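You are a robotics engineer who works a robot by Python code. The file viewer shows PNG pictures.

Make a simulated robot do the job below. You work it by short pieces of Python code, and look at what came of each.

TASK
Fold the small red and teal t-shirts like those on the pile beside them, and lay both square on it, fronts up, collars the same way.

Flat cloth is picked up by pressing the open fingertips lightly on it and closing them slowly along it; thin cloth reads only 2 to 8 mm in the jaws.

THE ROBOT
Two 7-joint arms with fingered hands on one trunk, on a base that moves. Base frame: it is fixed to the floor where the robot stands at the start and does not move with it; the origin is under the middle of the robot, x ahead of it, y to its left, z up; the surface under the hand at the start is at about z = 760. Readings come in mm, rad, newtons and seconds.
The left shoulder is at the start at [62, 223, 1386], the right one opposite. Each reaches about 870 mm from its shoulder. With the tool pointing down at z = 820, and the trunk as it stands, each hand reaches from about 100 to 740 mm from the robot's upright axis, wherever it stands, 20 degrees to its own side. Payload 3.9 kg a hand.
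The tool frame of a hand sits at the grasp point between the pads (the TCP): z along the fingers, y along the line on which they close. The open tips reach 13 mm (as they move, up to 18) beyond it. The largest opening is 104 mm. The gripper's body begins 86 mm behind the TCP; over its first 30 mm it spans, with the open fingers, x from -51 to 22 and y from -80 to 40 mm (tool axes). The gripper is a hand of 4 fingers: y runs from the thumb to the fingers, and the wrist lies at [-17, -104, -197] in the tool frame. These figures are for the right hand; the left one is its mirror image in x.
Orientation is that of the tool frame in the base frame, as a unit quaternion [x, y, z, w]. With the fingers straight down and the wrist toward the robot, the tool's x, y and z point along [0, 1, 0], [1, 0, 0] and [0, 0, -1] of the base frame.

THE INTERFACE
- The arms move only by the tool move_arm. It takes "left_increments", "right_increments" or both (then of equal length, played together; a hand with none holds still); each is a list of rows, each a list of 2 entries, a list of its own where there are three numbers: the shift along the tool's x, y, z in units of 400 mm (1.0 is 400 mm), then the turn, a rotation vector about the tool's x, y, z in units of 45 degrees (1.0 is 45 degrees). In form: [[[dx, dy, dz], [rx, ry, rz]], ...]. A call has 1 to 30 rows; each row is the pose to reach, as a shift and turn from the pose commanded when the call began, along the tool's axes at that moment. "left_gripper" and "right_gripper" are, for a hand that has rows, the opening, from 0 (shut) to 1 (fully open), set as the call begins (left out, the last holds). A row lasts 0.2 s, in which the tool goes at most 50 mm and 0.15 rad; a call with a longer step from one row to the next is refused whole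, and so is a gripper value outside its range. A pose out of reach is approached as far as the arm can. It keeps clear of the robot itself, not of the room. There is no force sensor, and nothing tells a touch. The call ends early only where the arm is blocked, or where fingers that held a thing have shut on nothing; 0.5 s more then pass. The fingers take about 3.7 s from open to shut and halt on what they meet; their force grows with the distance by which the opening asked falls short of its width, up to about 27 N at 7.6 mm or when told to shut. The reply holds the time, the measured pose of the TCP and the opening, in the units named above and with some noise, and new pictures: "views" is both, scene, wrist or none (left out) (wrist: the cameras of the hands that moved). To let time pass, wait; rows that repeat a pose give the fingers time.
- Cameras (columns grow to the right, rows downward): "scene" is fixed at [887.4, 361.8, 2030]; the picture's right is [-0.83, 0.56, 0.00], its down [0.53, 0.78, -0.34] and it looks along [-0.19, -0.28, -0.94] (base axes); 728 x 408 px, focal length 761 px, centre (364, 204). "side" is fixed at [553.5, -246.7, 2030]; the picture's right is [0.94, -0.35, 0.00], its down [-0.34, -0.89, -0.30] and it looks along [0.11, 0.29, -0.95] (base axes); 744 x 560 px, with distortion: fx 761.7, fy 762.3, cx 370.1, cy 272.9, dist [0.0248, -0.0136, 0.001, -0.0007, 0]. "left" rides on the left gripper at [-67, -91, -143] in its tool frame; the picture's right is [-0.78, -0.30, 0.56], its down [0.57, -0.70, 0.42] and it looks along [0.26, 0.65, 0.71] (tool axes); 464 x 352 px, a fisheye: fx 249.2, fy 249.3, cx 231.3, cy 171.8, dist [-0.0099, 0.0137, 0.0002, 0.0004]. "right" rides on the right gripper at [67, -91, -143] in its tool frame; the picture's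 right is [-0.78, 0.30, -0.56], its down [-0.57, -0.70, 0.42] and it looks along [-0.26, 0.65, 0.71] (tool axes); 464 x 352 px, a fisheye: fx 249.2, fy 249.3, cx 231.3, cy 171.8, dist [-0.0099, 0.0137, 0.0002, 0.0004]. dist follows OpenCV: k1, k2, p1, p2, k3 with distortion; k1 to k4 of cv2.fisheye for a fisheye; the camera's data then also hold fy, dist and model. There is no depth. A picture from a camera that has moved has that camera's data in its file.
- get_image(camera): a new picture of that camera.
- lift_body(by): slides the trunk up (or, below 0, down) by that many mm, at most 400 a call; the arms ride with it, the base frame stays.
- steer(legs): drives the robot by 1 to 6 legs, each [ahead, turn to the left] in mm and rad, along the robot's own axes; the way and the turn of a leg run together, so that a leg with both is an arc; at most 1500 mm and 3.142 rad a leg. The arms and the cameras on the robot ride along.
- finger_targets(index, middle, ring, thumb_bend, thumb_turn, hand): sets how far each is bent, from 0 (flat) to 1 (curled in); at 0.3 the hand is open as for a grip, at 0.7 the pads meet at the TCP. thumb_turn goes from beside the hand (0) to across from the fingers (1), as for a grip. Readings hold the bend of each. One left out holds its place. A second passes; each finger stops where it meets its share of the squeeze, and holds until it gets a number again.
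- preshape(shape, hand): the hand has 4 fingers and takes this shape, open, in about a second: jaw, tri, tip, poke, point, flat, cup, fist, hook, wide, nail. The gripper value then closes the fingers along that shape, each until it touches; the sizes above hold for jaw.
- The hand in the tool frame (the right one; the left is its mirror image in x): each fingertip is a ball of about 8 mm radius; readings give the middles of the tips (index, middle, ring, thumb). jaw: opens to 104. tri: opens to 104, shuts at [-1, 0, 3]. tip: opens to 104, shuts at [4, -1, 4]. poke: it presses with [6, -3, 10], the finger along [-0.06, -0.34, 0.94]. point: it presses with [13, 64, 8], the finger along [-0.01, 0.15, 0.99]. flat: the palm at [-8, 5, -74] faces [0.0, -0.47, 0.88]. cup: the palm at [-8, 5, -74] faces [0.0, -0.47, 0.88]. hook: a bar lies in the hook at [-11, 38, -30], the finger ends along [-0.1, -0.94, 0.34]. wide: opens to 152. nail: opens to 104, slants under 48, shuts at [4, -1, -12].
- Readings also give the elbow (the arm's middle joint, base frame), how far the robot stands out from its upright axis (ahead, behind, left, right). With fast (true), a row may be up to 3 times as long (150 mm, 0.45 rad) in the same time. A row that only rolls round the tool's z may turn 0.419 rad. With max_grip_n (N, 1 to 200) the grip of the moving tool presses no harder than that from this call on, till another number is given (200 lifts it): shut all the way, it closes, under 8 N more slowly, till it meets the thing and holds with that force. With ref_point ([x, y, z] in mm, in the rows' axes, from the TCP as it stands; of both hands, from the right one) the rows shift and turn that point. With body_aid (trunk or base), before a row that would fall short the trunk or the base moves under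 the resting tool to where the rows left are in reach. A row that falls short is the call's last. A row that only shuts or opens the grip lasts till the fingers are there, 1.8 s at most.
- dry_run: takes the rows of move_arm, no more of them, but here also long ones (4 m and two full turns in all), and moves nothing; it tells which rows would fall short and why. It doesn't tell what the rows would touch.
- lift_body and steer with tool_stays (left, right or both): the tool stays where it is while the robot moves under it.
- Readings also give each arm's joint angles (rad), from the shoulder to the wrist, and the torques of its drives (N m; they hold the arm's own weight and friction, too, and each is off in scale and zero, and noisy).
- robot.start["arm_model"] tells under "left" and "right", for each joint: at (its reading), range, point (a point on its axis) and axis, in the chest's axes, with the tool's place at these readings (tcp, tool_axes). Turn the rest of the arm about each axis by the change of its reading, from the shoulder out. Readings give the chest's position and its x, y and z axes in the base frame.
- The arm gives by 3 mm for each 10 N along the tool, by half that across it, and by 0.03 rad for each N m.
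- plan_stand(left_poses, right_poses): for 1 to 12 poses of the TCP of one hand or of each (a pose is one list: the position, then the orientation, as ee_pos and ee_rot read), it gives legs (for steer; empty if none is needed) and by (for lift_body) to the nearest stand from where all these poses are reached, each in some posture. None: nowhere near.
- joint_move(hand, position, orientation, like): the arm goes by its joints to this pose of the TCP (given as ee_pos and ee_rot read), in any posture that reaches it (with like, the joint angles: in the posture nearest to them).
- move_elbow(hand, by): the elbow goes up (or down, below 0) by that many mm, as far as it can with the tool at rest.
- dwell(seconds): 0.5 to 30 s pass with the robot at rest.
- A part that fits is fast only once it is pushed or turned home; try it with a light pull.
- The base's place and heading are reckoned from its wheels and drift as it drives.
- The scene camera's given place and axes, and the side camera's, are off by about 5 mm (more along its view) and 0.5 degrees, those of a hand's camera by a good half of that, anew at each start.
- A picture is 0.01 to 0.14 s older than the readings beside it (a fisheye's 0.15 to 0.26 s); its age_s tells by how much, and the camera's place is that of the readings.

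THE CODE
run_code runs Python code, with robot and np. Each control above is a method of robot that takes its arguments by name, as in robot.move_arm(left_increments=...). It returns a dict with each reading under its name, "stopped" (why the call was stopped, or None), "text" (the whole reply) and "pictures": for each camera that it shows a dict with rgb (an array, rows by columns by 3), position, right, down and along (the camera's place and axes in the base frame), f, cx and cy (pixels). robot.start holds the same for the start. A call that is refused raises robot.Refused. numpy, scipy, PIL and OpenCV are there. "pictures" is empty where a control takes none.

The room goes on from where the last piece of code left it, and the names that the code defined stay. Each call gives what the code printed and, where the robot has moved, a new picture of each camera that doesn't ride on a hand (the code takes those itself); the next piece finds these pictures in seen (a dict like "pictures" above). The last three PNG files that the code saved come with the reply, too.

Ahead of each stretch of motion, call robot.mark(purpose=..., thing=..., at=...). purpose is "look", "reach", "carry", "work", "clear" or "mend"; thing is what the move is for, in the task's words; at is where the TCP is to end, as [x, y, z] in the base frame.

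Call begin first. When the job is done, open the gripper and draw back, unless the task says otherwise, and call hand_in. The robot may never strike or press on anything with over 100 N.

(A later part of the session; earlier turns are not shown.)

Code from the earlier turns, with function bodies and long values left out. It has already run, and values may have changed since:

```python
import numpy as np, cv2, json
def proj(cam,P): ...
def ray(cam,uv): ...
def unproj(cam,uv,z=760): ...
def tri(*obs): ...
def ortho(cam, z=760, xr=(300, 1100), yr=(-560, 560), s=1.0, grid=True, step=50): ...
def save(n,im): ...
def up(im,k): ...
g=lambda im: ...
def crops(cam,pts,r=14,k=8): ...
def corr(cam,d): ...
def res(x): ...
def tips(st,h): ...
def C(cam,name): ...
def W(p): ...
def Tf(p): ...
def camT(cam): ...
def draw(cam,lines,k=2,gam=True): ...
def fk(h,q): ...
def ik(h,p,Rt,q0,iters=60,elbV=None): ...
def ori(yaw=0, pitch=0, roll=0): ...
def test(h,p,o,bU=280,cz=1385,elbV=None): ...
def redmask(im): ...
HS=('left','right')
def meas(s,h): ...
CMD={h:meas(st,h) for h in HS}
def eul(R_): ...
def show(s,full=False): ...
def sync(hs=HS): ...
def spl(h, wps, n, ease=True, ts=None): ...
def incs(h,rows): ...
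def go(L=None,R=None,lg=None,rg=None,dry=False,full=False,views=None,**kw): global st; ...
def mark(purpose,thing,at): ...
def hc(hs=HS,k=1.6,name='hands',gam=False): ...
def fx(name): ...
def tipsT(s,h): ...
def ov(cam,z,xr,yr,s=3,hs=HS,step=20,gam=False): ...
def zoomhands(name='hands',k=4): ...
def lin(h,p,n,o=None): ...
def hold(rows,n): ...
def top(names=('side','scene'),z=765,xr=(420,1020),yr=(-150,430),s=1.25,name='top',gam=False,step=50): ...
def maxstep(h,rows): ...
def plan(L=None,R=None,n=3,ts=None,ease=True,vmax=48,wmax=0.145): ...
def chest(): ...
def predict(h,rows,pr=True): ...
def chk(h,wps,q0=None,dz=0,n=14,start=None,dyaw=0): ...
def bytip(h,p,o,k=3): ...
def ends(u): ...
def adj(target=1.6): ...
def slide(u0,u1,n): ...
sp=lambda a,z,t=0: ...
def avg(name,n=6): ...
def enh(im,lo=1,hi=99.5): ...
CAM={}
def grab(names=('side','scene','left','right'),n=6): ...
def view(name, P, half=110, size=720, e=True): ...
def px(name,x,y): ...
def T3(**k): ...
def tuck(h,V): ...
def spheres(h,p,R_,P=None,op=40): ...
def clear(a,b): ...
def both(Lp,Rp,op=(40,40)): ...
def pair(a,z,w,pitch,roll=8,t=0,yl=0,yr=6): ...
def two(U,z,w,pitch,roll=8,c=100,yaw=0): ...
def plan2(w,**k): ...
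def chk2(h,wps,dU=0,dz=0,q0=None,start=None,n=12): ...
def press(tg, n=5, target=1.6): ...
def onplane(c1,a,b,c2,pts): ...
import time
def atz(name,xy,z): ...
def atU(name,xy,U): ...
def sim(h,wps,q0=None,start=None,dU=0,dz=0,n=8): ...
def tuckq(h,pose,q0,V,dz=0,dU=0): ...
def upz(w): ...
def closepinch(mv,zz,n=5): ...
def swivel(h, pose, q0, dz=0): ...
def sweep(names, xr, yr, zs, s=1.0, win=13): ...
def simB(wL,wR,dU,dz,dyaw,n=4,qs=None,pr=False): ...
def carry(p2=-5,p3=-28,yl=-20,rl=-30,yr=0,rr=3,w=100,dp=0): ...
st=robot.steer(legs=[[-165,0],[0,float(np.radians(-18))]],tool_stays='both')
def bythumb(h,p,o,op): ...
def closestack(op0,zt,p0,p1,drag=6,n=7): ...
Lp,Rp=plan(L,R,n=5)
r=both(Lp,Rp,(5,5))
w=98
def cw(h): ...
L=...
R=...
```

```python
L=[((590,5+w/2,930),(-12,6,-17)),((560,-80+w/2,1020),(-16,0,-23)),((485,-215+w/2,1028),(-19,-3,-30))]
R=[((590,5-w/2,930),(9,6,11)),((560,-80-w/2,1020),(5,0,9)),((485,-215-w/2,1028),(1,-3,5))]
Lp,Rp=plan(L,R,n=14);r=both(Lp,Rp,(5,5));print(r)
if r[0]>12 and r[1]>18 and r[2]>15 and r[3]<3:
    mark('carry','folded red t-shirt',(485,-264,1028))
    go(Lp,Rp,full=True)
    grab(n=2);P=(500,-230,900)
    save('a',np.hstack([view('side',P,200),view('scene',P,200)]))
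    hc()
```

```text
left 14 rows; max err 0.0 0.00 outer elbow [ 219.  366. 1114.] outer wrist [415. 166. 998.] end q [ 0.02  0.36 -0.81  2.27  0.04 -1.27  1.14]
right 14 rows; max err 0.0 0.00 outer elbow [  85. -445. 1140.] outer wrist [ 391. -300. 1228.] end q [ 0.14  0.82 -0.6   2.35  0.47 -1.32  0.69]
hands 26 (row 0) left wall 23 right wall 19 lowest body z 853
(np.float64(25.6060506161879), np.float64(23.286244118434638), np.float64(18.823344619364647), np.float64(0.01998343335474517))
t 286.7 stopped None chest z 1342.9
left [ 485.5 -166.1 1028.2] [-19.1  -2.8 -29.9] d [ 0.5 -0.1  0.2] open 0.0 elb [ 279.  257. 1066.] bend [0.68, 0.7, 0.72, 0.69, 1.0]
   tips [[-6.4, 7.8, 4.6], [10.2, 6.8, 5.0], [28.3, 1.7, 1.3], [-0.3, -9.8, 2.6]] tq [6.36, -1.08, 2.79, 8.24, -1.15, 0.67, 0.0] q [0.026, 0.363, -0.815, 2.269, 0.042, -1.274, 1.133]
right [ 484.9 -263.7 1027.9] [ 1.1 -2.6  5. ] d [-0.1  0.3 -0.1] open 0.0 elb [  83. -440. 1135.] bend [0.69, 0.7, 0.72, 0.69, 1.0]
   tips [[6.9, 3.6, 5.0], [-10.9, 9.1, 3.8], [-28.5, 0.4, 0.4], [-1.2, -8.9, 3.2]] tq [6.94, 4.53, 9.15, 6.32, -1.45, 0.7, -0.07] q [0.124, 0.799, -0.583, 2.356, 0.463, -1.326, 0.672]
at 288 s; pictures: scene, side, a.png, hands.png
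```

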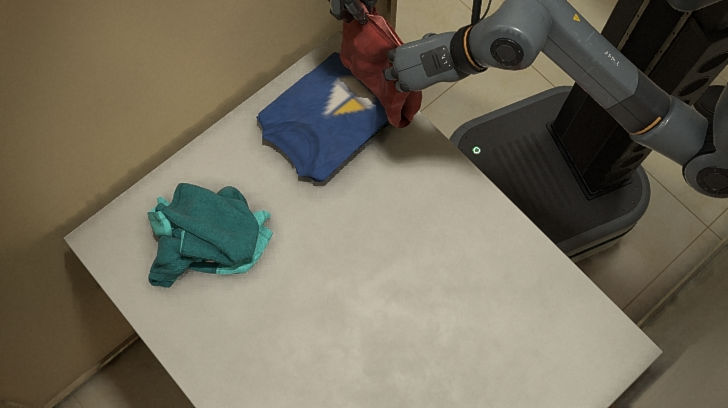

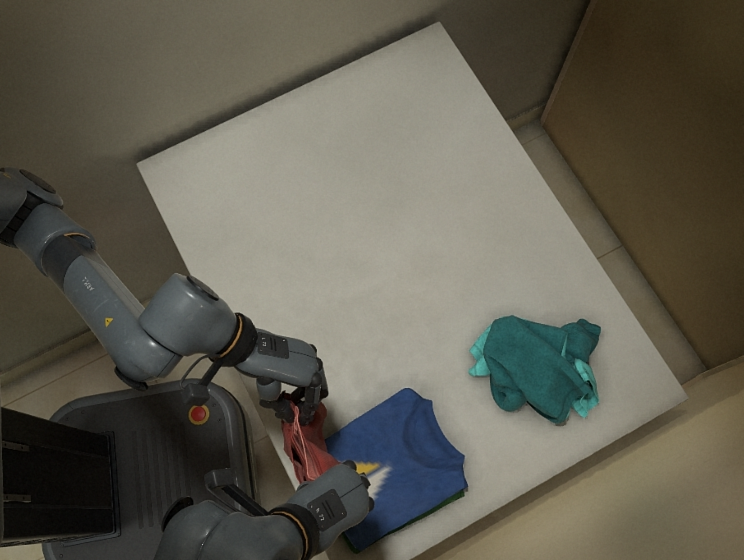

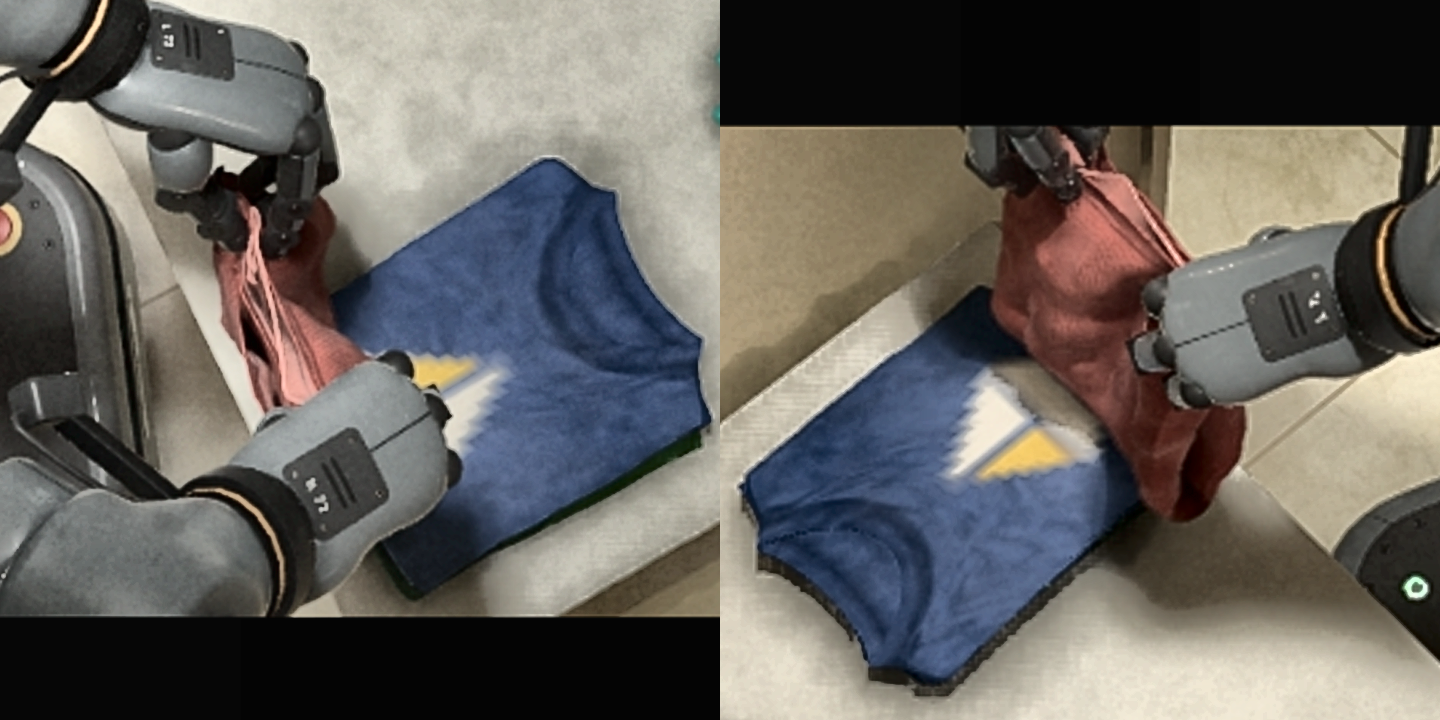

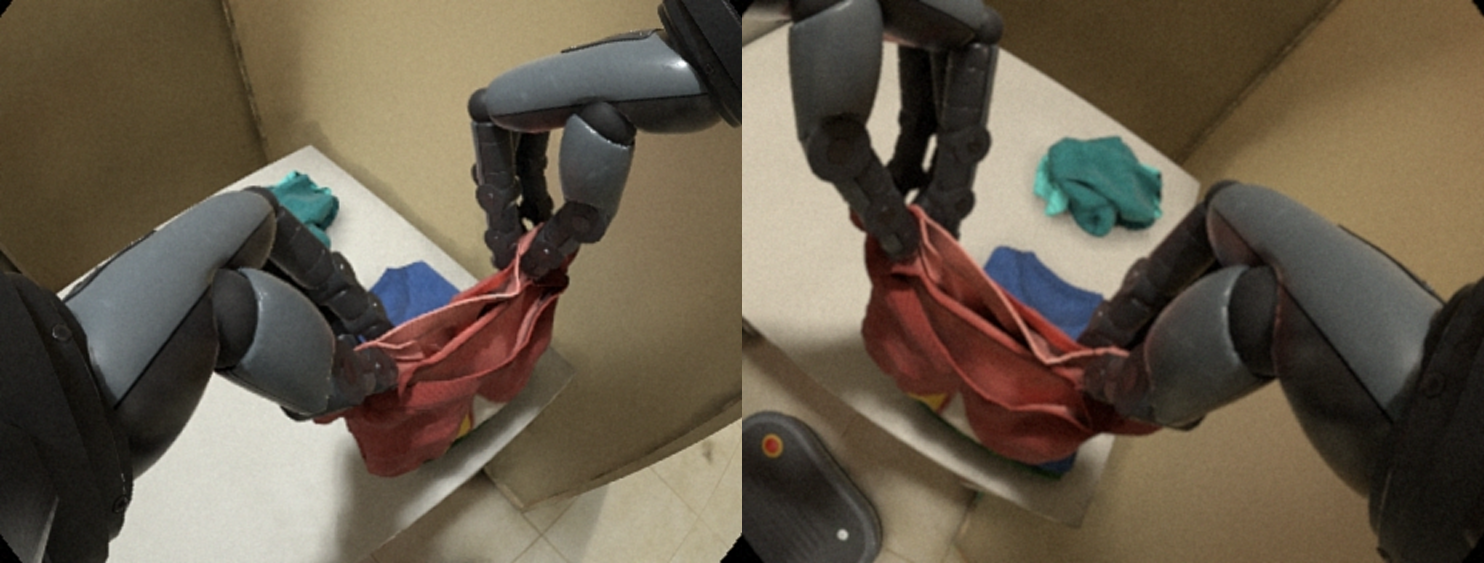

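```python
for E,q in swivel('right',CMD['right'],st['right_joint angles'])[::4]:
    L=[((460,-265+w/2,1015),(-20,-5,-32)),((560,-262+w/2,930),(-20,-16,-32)),((645,-258+w/2,842),(-20,-28,-33))]
    R=[((460,-265-w/2,1015),(0,-5,4)),((560,-262-w/2,930),(0,-16,4)),((645,-258-w/2,842),(0,-28,4))]
    print(E.round(),simB([cw('left')]+L,[cw('right')]+R,0,0,0,qs={'left':st['left_joint angles'],'right':q}))
time.sleep(1);grab(n=2)
P=(485,-215,870)
save('a',np.hstack([view('side',P,150),view('scene',P,150)]))
save('b',np.hstack([view('left',P,170),view('right',P,170)]))
```

```text
[ 175. -519. 1393.] {'err': 0, 'hands': 18, 'wl': 132, 'wr': -106, 'torso': 17, 'q4': np.float64(2.39), 'q4min': np.float64(0.91)}
[ 166. -523. 1375.] {'err': 0, 'hands': 18, 'wl': 132, 'wr': -116, 'torso': 17, 'q4': np.float64(2.4), 'q4min': np.float64(0.91)}
[ 156. -525. 1355.] {'err': 0, 'hands': 18, 'wl': 132, 'wr': -103, 'torso': 17, 'q4': np.float64(2.41), 'q4min': np.float64(0.92)}
[ 147. -526. 1335.] {'err': 0, 'hands': 18, 'wl': 132, 'wr': -106, 'torso': 17, 'q4': np.float64(2.41), 'q4min': np.float64(0.91)}
[ 138. -526. 1313.] {'err': 0, 'hands': 18, 'wl': 132, 'wr': -83, 'torso': 17, 'q4': np.float64(2.41), 'q4min': np.float64(0.91)}
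[ 128. -523. 1288.] {'err': 0, 'hands': 18, 'wl': 132, 'wr': -78, 'torso': 17, 'q4': np.float64(2.41), 'q4min': np.float64(0.9)}
[ 118. -516. 1260.] {'err': 0, 'hands': 18, 'wl': 132, 'wr': -64, 'torso': 17, 'q4': np.float64(2.4), 'q4min': np.float64(0.89)}
[ 108. -505. 1229.] {'err': 0, 'hands': 18, 'wl': 132, 'wr': -55, 'torso': 17, 'q4': np.float64(2.4), 'q4min': np.float64(0.88)}
[  98. -487. 1194.] {'err': 0, 'hands': 18, 'wl': 132, 'wr': -44, 'torso': 17, 'q4': np.float64(2.39), 'q4min': np.float64(0.86)}
[  89. -463. 1160.] {'err': 0, 'hands': 18, 'wl': 132, 'wr': -30, 'torso': 17, 'q4': np.float64(2.38), 'q4min': np.float64(0.85)}
[  83. -432. 1127.] {'err': 0, 'hands': 18, 'wl': 132, 'wr': -13, 'torso': 17, 'q4': np.float64(2.36), 'q4min': np.float64(0.83)}
[  81. -394. 1099.] {'err': 0, 'hands': 18, 'wl': 132, 'wr': 6, 'torso': 17, 'q4': np.float64(2.35), 'q4min': np.float64(0.81)}
[  81. -353. 1077.] {'err': 0, 'hands': 18, 'wl': 132, 'wr': 28, 'torso': 17, 'q4': np.float64(2.34), 'q4min': np.float64(0.78)}
[  85. -309. 1061.] {'err': 0, 'hands': 18, 'wl': 132, 'wr': 38, 'torso': 17, 'q4': np.float64(2.32), 'q4min': np.float64(0.75)}
[  92. -264. 1054.] {'err': 0, 'hands': 18, 'wl': 132, 'wr': 38, 'torso': 17, 'q4': np.float64(2.3), 'q4min': np.float64(0.73)}
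[ 101. -219. 1053.] {'err': 0, 'hands': 18, 'wl': 132, 'wr': 38, 'torso': -14, 'q4': np.float64(2.29), 'q4min': np.float64(0.7)}
[ 113. -176. 1060.] {'err': 0, 'hands': 18, 'wl': 132, 'wr': 38, 'torso': -58, 'q4': np.float64(2.27), 'q4min': np.float64(0.67)}
[ 127. -136. 1073.] {'err': 0, 'hands': 18, 'wl': 132, 'wr': 38, 'torso': -66, 'q4': np.float64(2.27), 'q4min': np.float64(0.64)}
at 288 s; pictures: a.png, b.png
```

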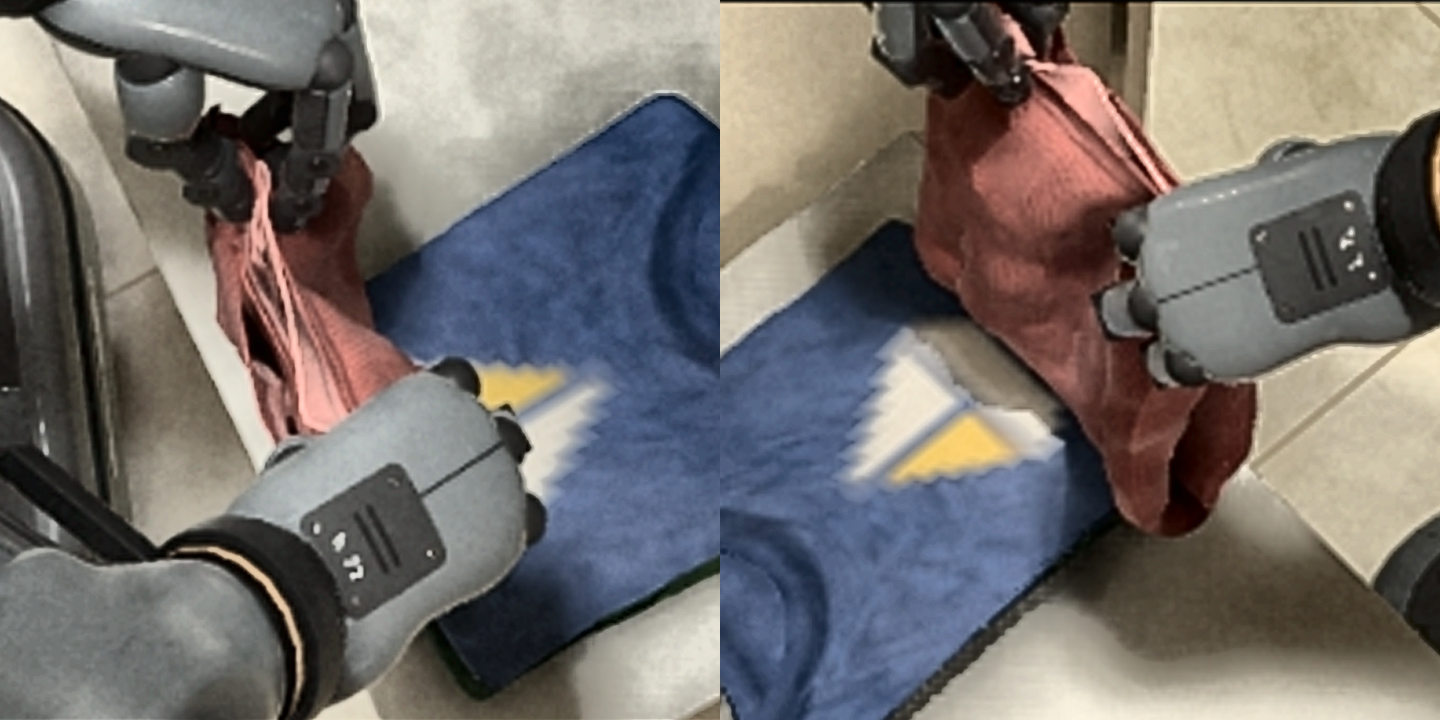

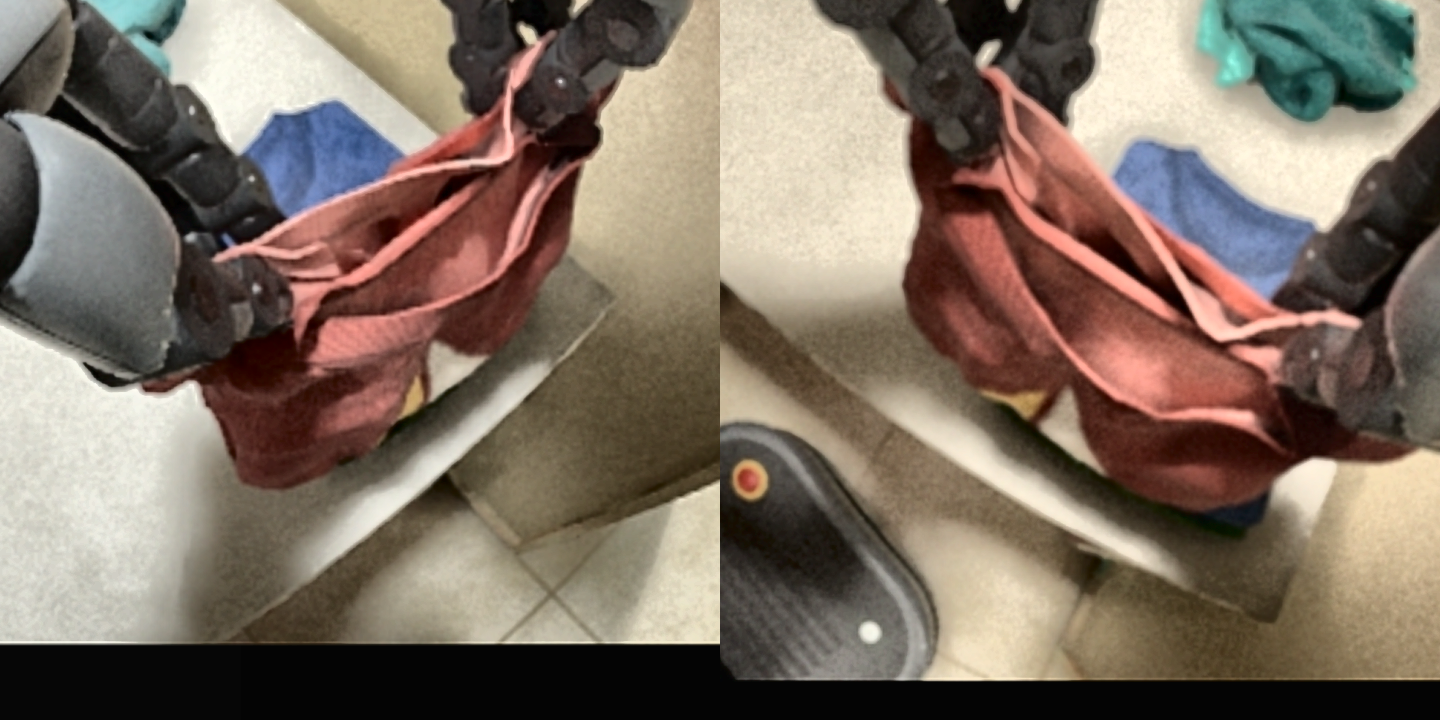

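```python
view('side',P,150);view('scene',P,150);view('left',P,170)
print(T3(side=(358,160),scene=(1178,534)),T3(side=(358,160),scene=(1178,534),left=(245,470)))
for z in (830,845,860): print(z,atz('scene',(1178,534),z),atz('scene',(925,270),z),atz('scene',(1050,385),z))
mark('carry','folded red t-shirt',(645,-307,842))
st=robot.move_elbow(hand='right',by=-70);show(st)
```

```text
(array([ 513.437, -136.899,  864.396]), array([9.1, 9.1])) (array([ 500.149, -141.263,  830.434]), array([20.9,  6.1, 15.5]))
830 [ 494. -143.  830.] [ 491. -308.  830.] [ 487. -230.  830.]
845 [ 499. -138.  845.] [ 496. -301.  845.] [ 493. -224.  845.]
860 [ 504. -133.  860.] [ 502. -294.  860.] [ 498. -218.  860.]
t 288.9 stopped None chest z 1343.1
left [ 485.  -165.9 1027.9] [-19.1  -2.8 -29.9] d [-0.   0.1 -0.1] open 0.0 elb [ 279.  257. 1066.] bend [0.68, 0.7, 0.72, 0.69, 1.0]
right [ 484.6 -264.1 1028.2] [ 1.2 -2.7  5.1] d [-0.4 -0.1  0.2] open 0.0 elb [  80. -338. 1071.] bend [0.69, 0.7, 0.72, 0.69, 1.0]
at 289 s; pictures: scene, side
```

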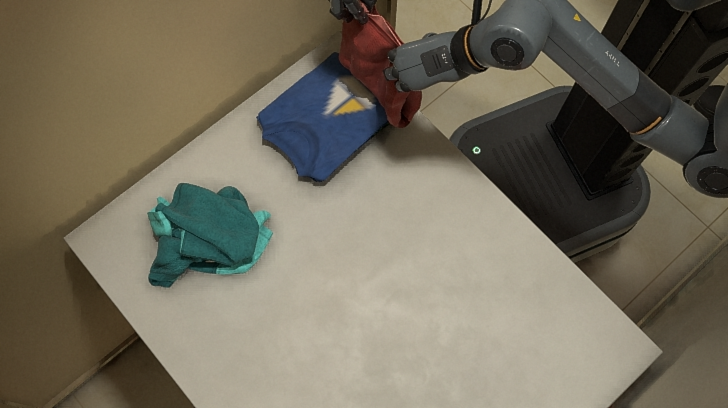

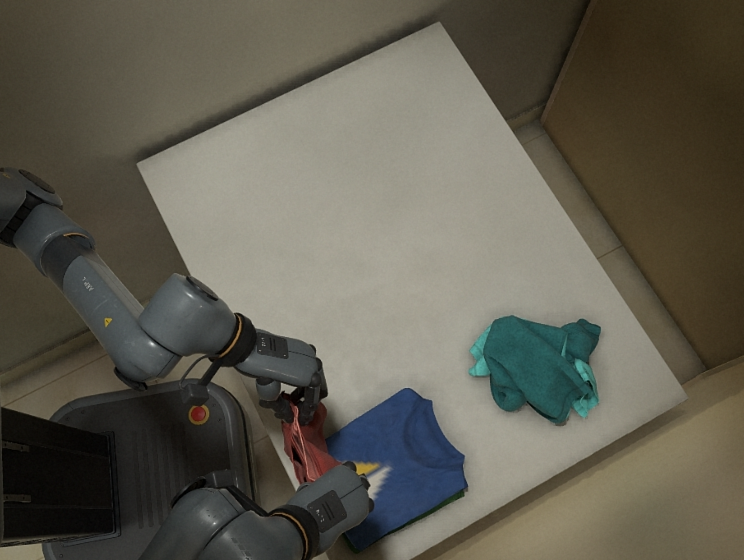

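```python
W_=[(460,-250,1020,-5),(456,-259,996,-6),(480,-259,976,-9),(535,-257,948,-15),(595,-255,895,-23),(626,-254,852,-28)]
L=[((U,V+w/2,z),(-19,p,-32)) for U,V,z,p in W_];R=[((U,V-w/2,z),(0,p,4)) for U,V,z,p in W_]
Lp,Rp=plan(L,R,n=15);r=both(Lp,Rp,(5,5));print(r)
if r[0]>12 and r[1]>18 and r[2]>15 and r[3]<3:
    go(Lp,Rp,full=True)
    grab(n=3);P=(570,-262,820)
    save('a',np.hstack([view('side',P,170),view('scene',P,170)]))
    save('b',np.hstack([ortho(CAM[c],z=815,xr=(430,720),yr=(-390,-140),s=2.8,step=20) for c in ('side','scene')]))
    hc()
```

```text
left 15 rows; max err 0.0 0.00 outer elbow [ 278.  252. 1064.] outer wrist [ 427.  -34. 1194.] end q [ 0.52  0.17 -0.63  1.19  0.69 -1.07  0.87]
right 15 rows; max err 0.0 0.00 outer elbow [ 116. -351. 1077.] outer wrist [ 394. -339. 1189.] end q [ 0.66  0.19 -0.53  0.99  0.53 -1.31  0.21]
hands 15 (row 14) left wall 137 right wall 37 lowest body z 834
(np.float64(14.793628136105482), np.float64(137.12458253077827), np.float64(36.94015361896497), np.float64(0.012723607865835398))
t 292.9 stopped None chest z 1342.6
left [ 626.  -205.   852.4] [-18.8 -28.  -32.1] d [ 0.  -0.   0.4] open 0.0 elb [ 403.  157. 1109.] bend [0.68, 0.7, 0.72, 0.69, 1.0]
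   tips [[-6.4, 7.8, 4.6], [10.2, 6.8, 5.0], [28.3, 1.7, 1.3], [-0.3, -9.8, 2.6]] tq [15.67, 0.31, 4.44, 6.66, -0.81, 0.45, -0.13] q [0.538, 0.211, -0.693, 1.204, 0.738, -1.044, 0.909]
right [ 626.1 -303.5  852.3] [  0.1 -27.7   4.1] d [ 0.1 -0.5  0.3] open 0.0 elb [ 280. -317. 1132.] bend [0.69, 0.7, 0.72, 0.69, 1.0]
   tips [[6.9, 3.6, 5.0], [-10.9, 9.1, 3.8], [-28.5, 0.4, 0.4], [-2.1, -8.9, 1.9]] tq [12.65, 2.33, 4.68, 6.64, -1.28, 0.39, -0.07] q [0.66, 0.192, -0.524, 0.995, 0.529, -1.309, 0.204]
at 294 s; pictures: scene, side, a.png, b.png, hands.png
```

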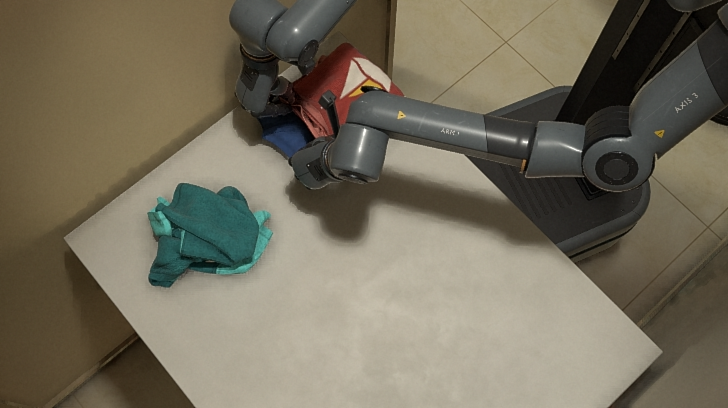

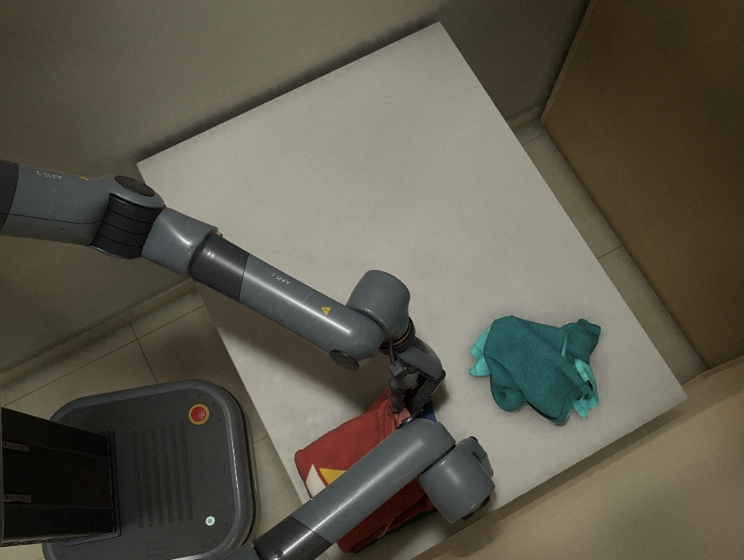

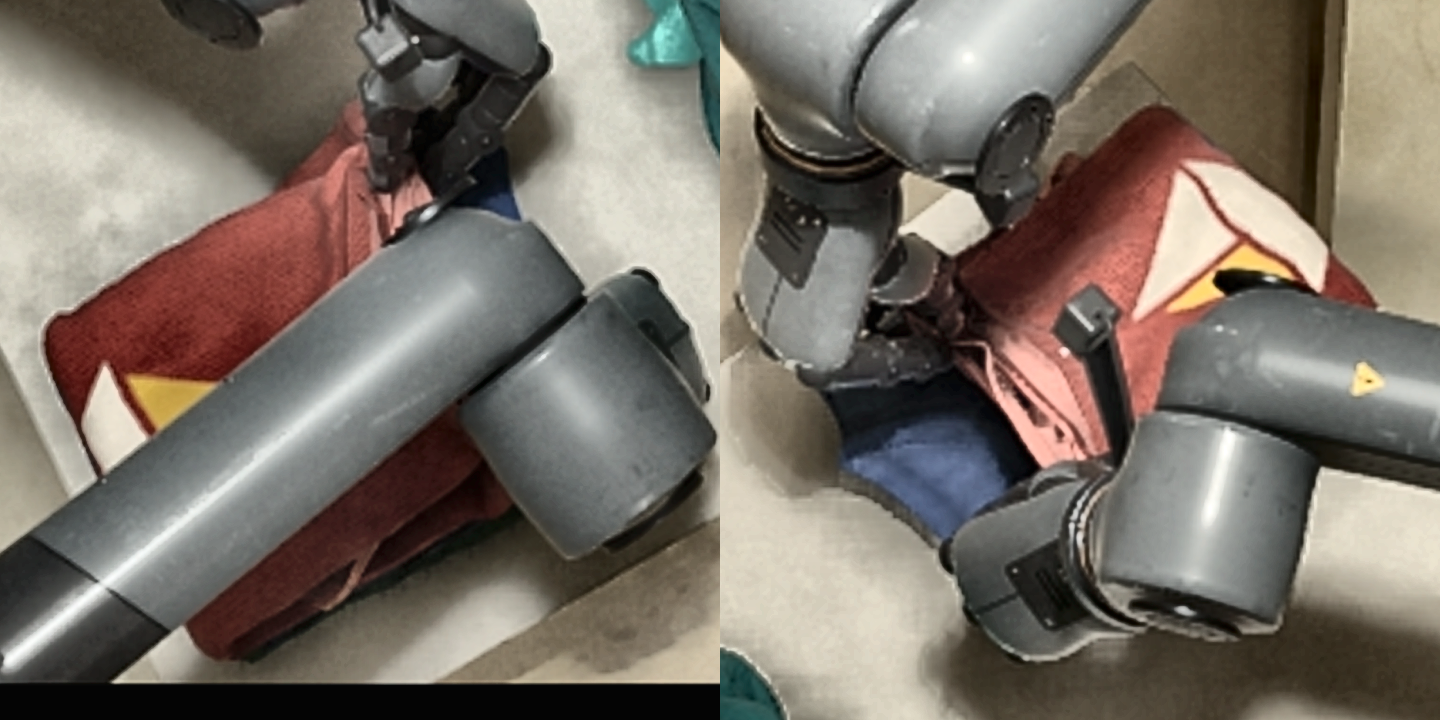

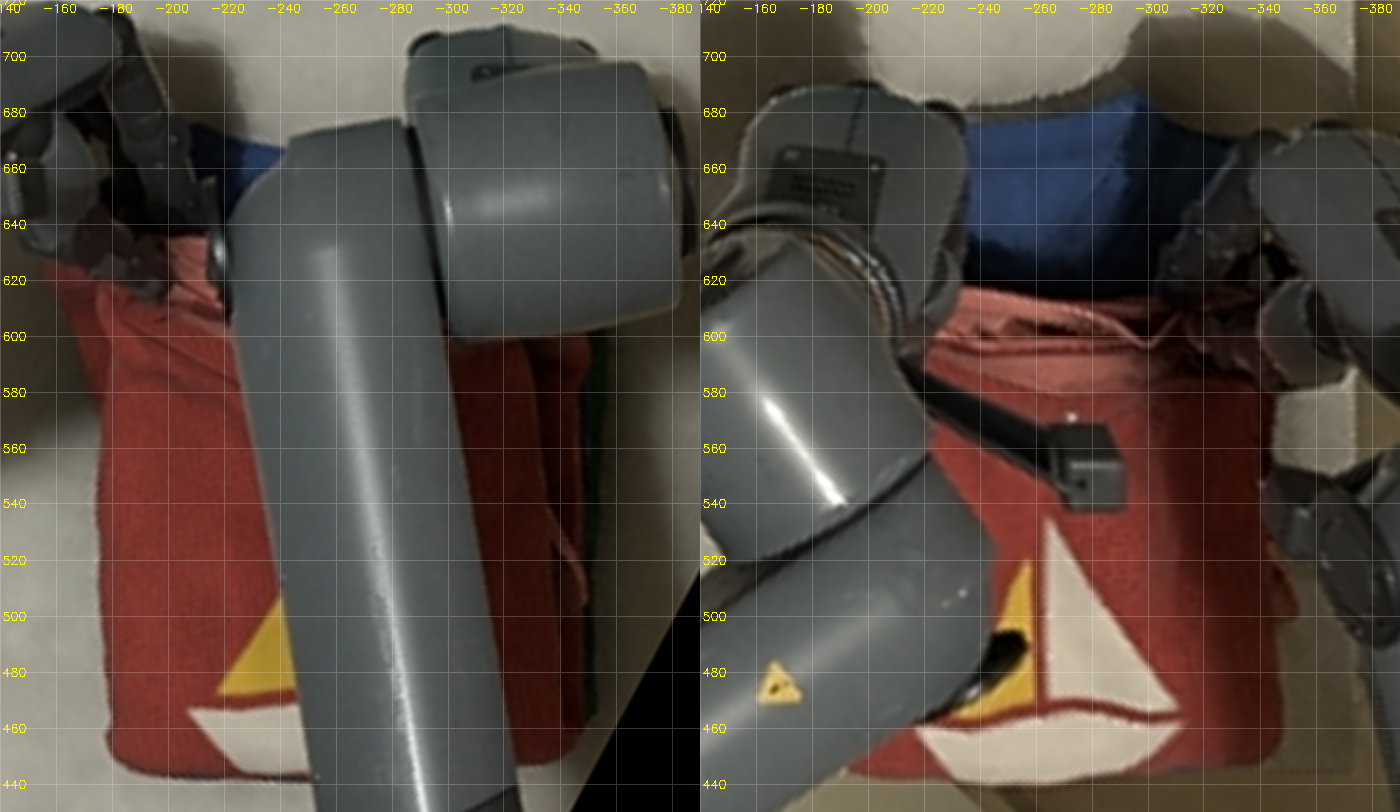

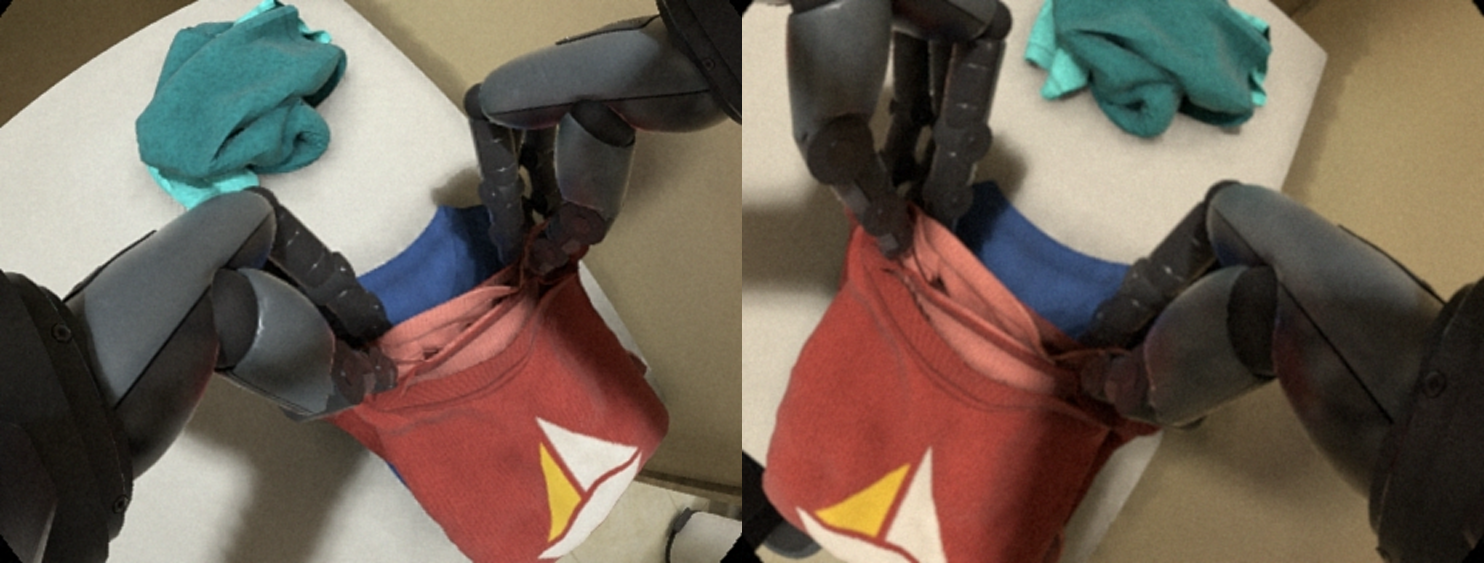

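```python
W_=[(641,-256,846,-28),(652,-256,838,-28)]
L=[((U,V+w/2,z),(-19,p,-32)) for U,V,z,p in W_];R=[((U,V-w/2,z),(0,p,4)) for U,V,z,p in W_]
Lp,Rp=plan(L,R,n=4);r=both(Lp,Rp,(5,5));print(r)
if r[0]>12 and r[1]>18 and r[2]>15 and r[3]<3:
    go(Lp,Rp,full=True)
    grab(n=3);P=(570,-262,820)
    save('b',np.hstack([ortho(CAM[c],z=815,xr=(430,720),yr=(-390,-140),s=2.8,step=20) for c in ('side','scene')]))
    hc()
```

```text
left 4 rows; max err 0.0 0.00 outer elbow [ 406.  152. 1111.] outer wrist [ 652.  -88. 1039.] end q [ 0.64  0.17 -0.68  1.    0.82 -0.98  0.81]
right 4 rows; max err 0.0 0.00 outer elbow [ 286. -315. 1137.] outer wrist [ 651. -335. 1059.] end q [ 0.82  0.12 -0.55  0.67  0.6  -1.18  0.14]
hands 15 (row 1) left wall 237 right wall 47 lowest body z 820
(np.float64(14.793628136105426), np.float64(236.5577439869619), np.float64(47.2993858179903), np.float64(0.014158821007528265))
t 295.1 stopped None chest z 1343.2
left [ 651.8 -206.6  838. ] [-18.8 -27.9 -32. ] d [-0.2  0.4  0. ] open 0.0 elb [ 425.  139. 1129.] bend [0.68, 0.7, 0.72, 0.69, 1.0]
   tips [[-6.4, 7.8, 4.6], [10.2, 6.8, 5.0], [28.3, 1.7, 1.3], [-0.3, -9.8, 2.6]] tq [16.59, 1.05, 4.29, 6.22, -0.83, 0.45, -0.03] q [0.653, 0.202, -0.749, 1.011, 0.86, -0.953, 0.846]
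right [ 652.  -304.9  838.4] [  0.1 -27.6   4. ] d [0.  0.1 0.4] open 0.0 elb [ 318. -298. 1163.] bend [0.69, 0.7, 0.72, 0.69, 1.0]
   tips [[6.9, 3.6, 5.0], [-10.9, 9.1, 3.8], [-28.5, 0.4, 0.4], [-2.1, -8.9, 1.9]] tq [13.58, 3.62, 3.92, 6.83, -1.17, 0.42, -0.14] q [0.817, 0.122, -0.548, 0.681, 0.593, -1.176, 0.143]
at 296 s; pictures: scene, side, b.png, hands.png
```

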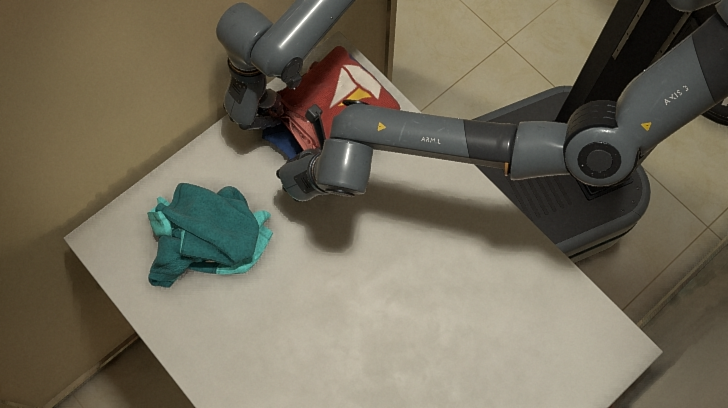

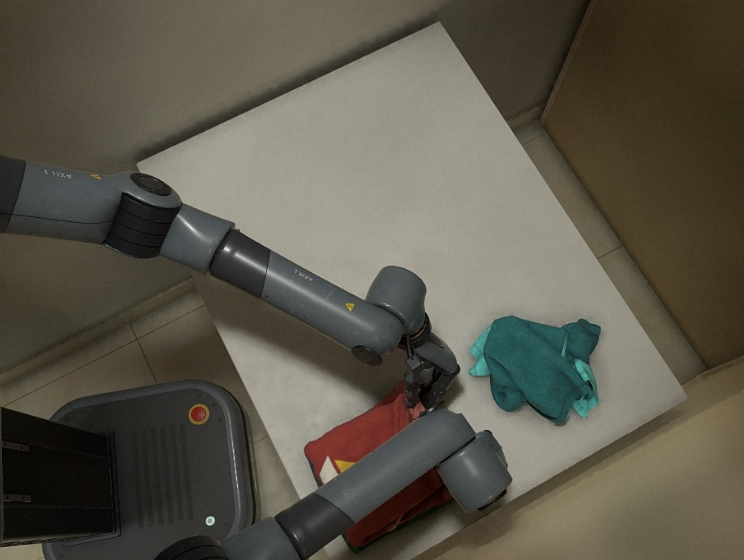

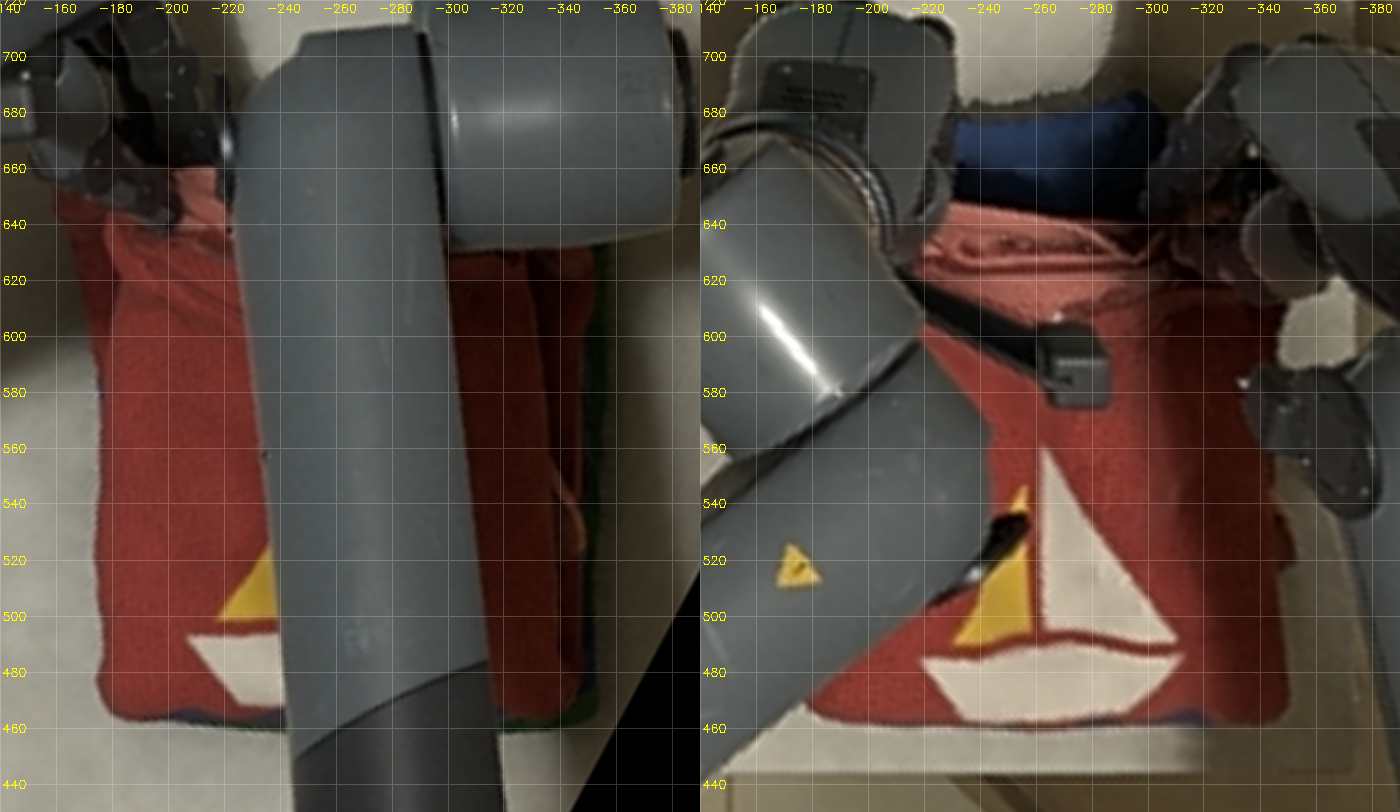

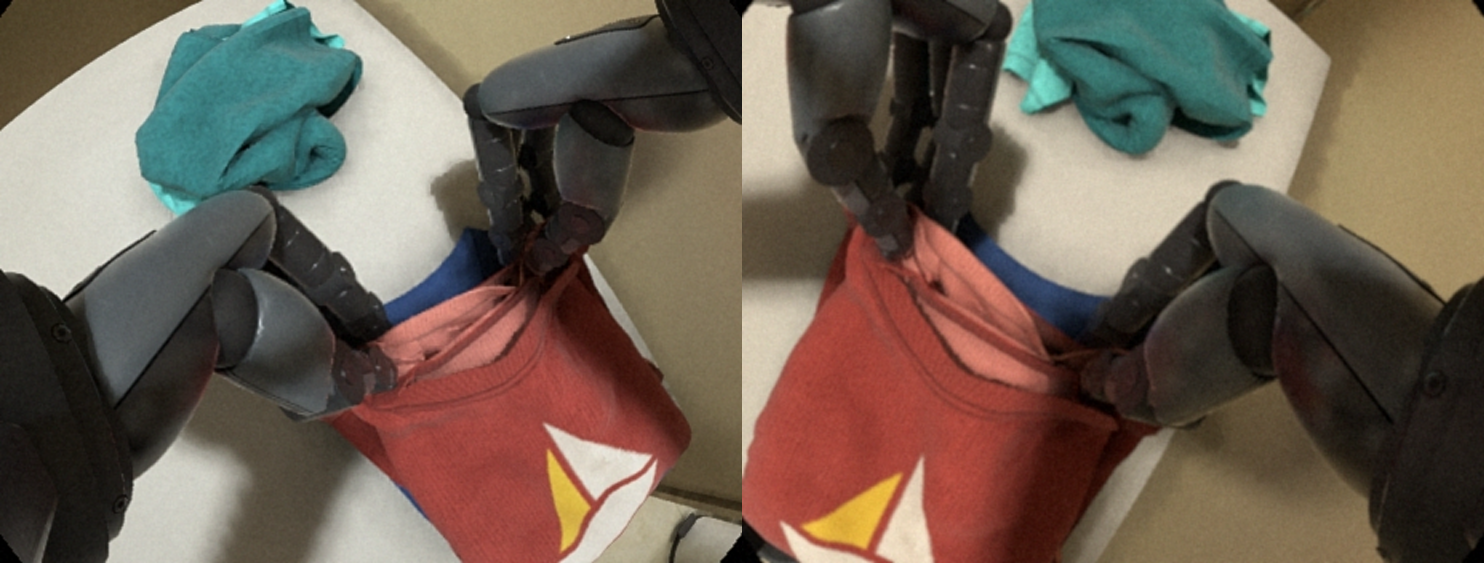

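```python
W_=[(654,-256,840,-26),(675,-256,840,-14),(712,-256,842,-4),(722,-250,880,0)]
L=[((U,V+w/2,z+2),(-19,p,-30)) for U,V,z,p in W_];R=[((U,V-w/2,z),(0,p,4)) for U,V,z,p in W_]
Lp,Rp=plan(L,R,n=12,ts=[0.3,0.55,0.8,1],ease=False);r=both(Lp,Rp,(30,30));print(r)
if r[0]>10 and r[1]>18 and r[2]>15 and r[3]<3:
    mark('clear','folded red t-shirt',(722,-300,880))
    go(Lp,Rp,lg=0.3,rg=0.3,full=True)
    grab(n=3);P=(570,-262,820)
    save('b',np.hstack([ortho(CAM[c],z=820,xr=(430,720),yr=(-390,-140),s=2.8,step=20) for c in ('side','scene')]))
    hc()
```

```text
left 12 rows; max err 0.0 0.00 outer elbow [ 413.  177. 1115.] outer wrist [ 660.  -60. 1044.] end q [ 0.55  0.3  -0.75  1.19  0.5  -0.61  0.9 ]
right 12 rows; max err 0.0 0.00 outer elbow [ 272. -316. 1126.] outer wrist [ 635. -336. 1060.] end q [ 0.62  0.19 -0.52  1.03  0.4  -0.84  0.23]
hands 11 (row 2) left wall 212 right wall 47 lowest body z 816
(np.float64(11.456299129937626), np.float64(211.84100979779595), np.float64(47.2993858179903), np.float64(0.01986151840386921))
t 299.6 stopped None chest z 1343.1
left [ 722.1 -201.2  882.6] [-19.   -0.1 -30.1] d [ 0.1 -0.2  0.6] open 31.9 elb [ 411.  175. 1114.] bend [0.58, 0.58, 0.58, 0.58, 1.0]
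   tips [[-9.2, 23.9, 4.8], [11.0, 23.1, 4.9], [31.5, 23.7, 0.6], [-0.2, -24.2, 2.7]] tq [16.23, 0.58, 5.11, 6.91, -0.96, 0.82, 0.02] q [0.543, 0.288, -0.738, 1.189, 0.499, -0.621, 0.883]
right [ 721.6 -299.   880.2] [-0.   0.2  3.9] d [-0.4 -0.   0.2] open 32.1 elb [ 271. -327. 1130.] bend [0.58, 0.58, 0.58, 0.57, 1.0]
   tips [[9.6, 23.4, 4.0], [-11.0, 23.1, 4.6], [-31.8, 24.2, 0.9], [0.0, -25.2, 3.2]] tq [13.07, 2.35, 5.94, 7.42, -0.95, 1.02, -0.04] q [0.637, 0.236, -0.597, 1.045, 0.445, -0.819, 0.29]
at 300 s; pictures: scene, side, b.png, hands.png
```

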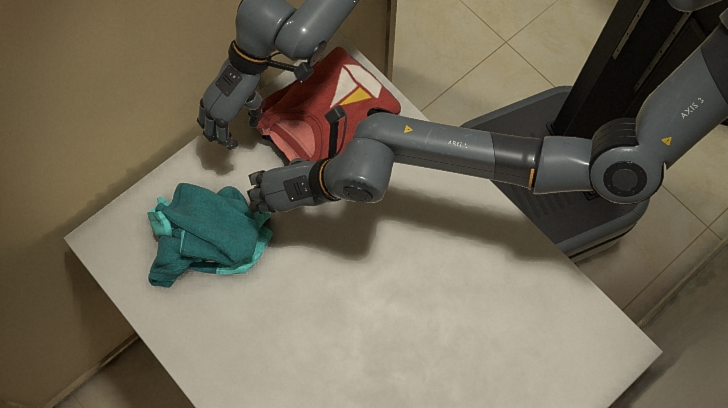

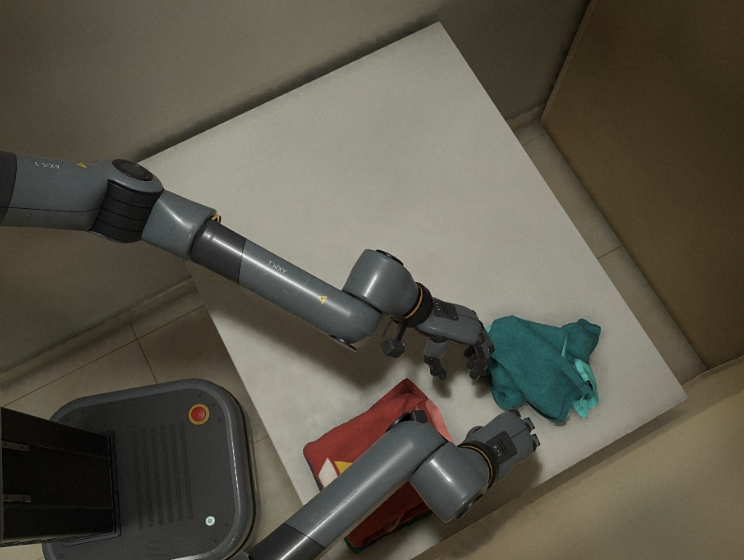

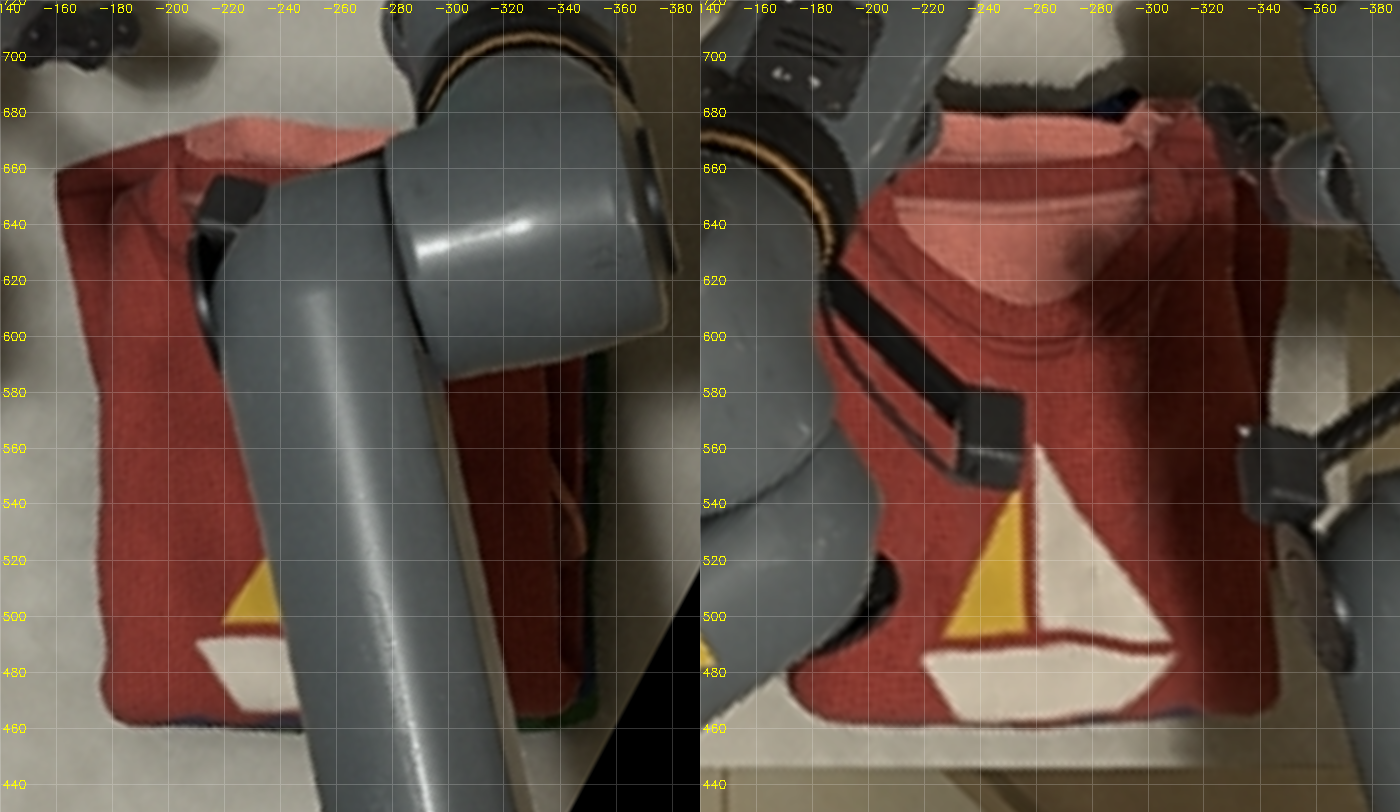

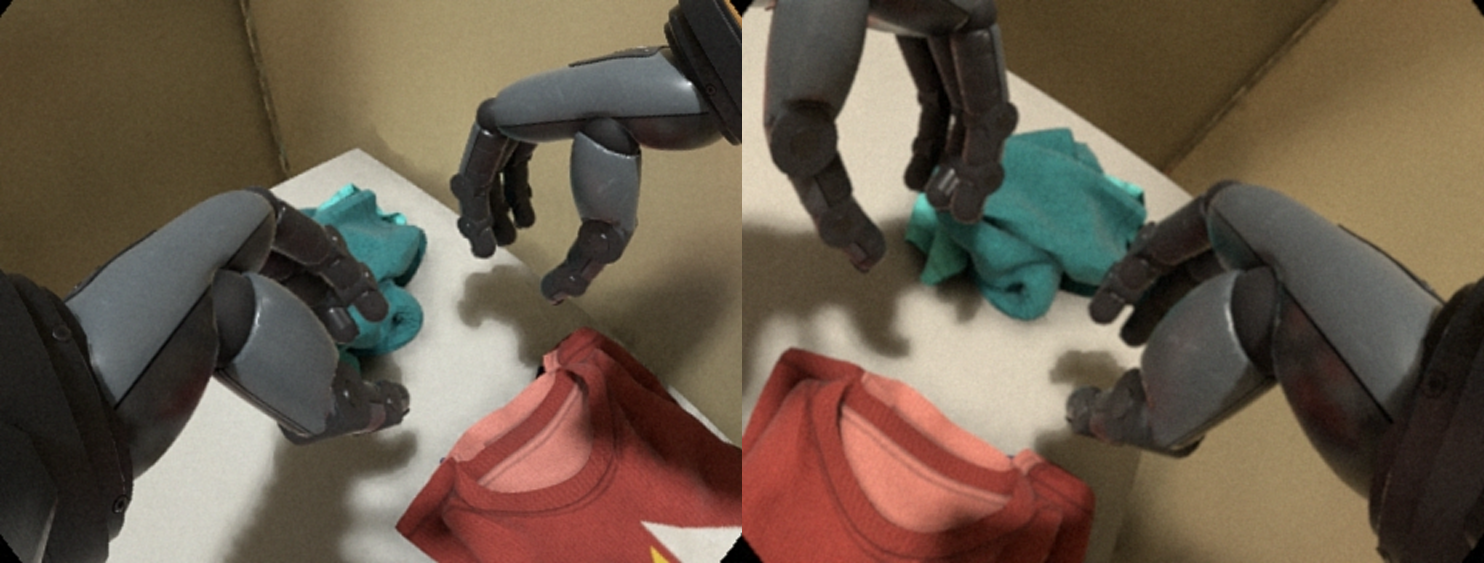

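```python
grab(n=8);P=(870,-235,790)
save('a',np.hstack([g(view('side',P,150)),g(view('scene',P,150))]))
save('b',np.hstack([g(view('left',P,170)),g(view('right',P,170))]))
```

```text
at 300 s; pictures: a.png, b.png
```

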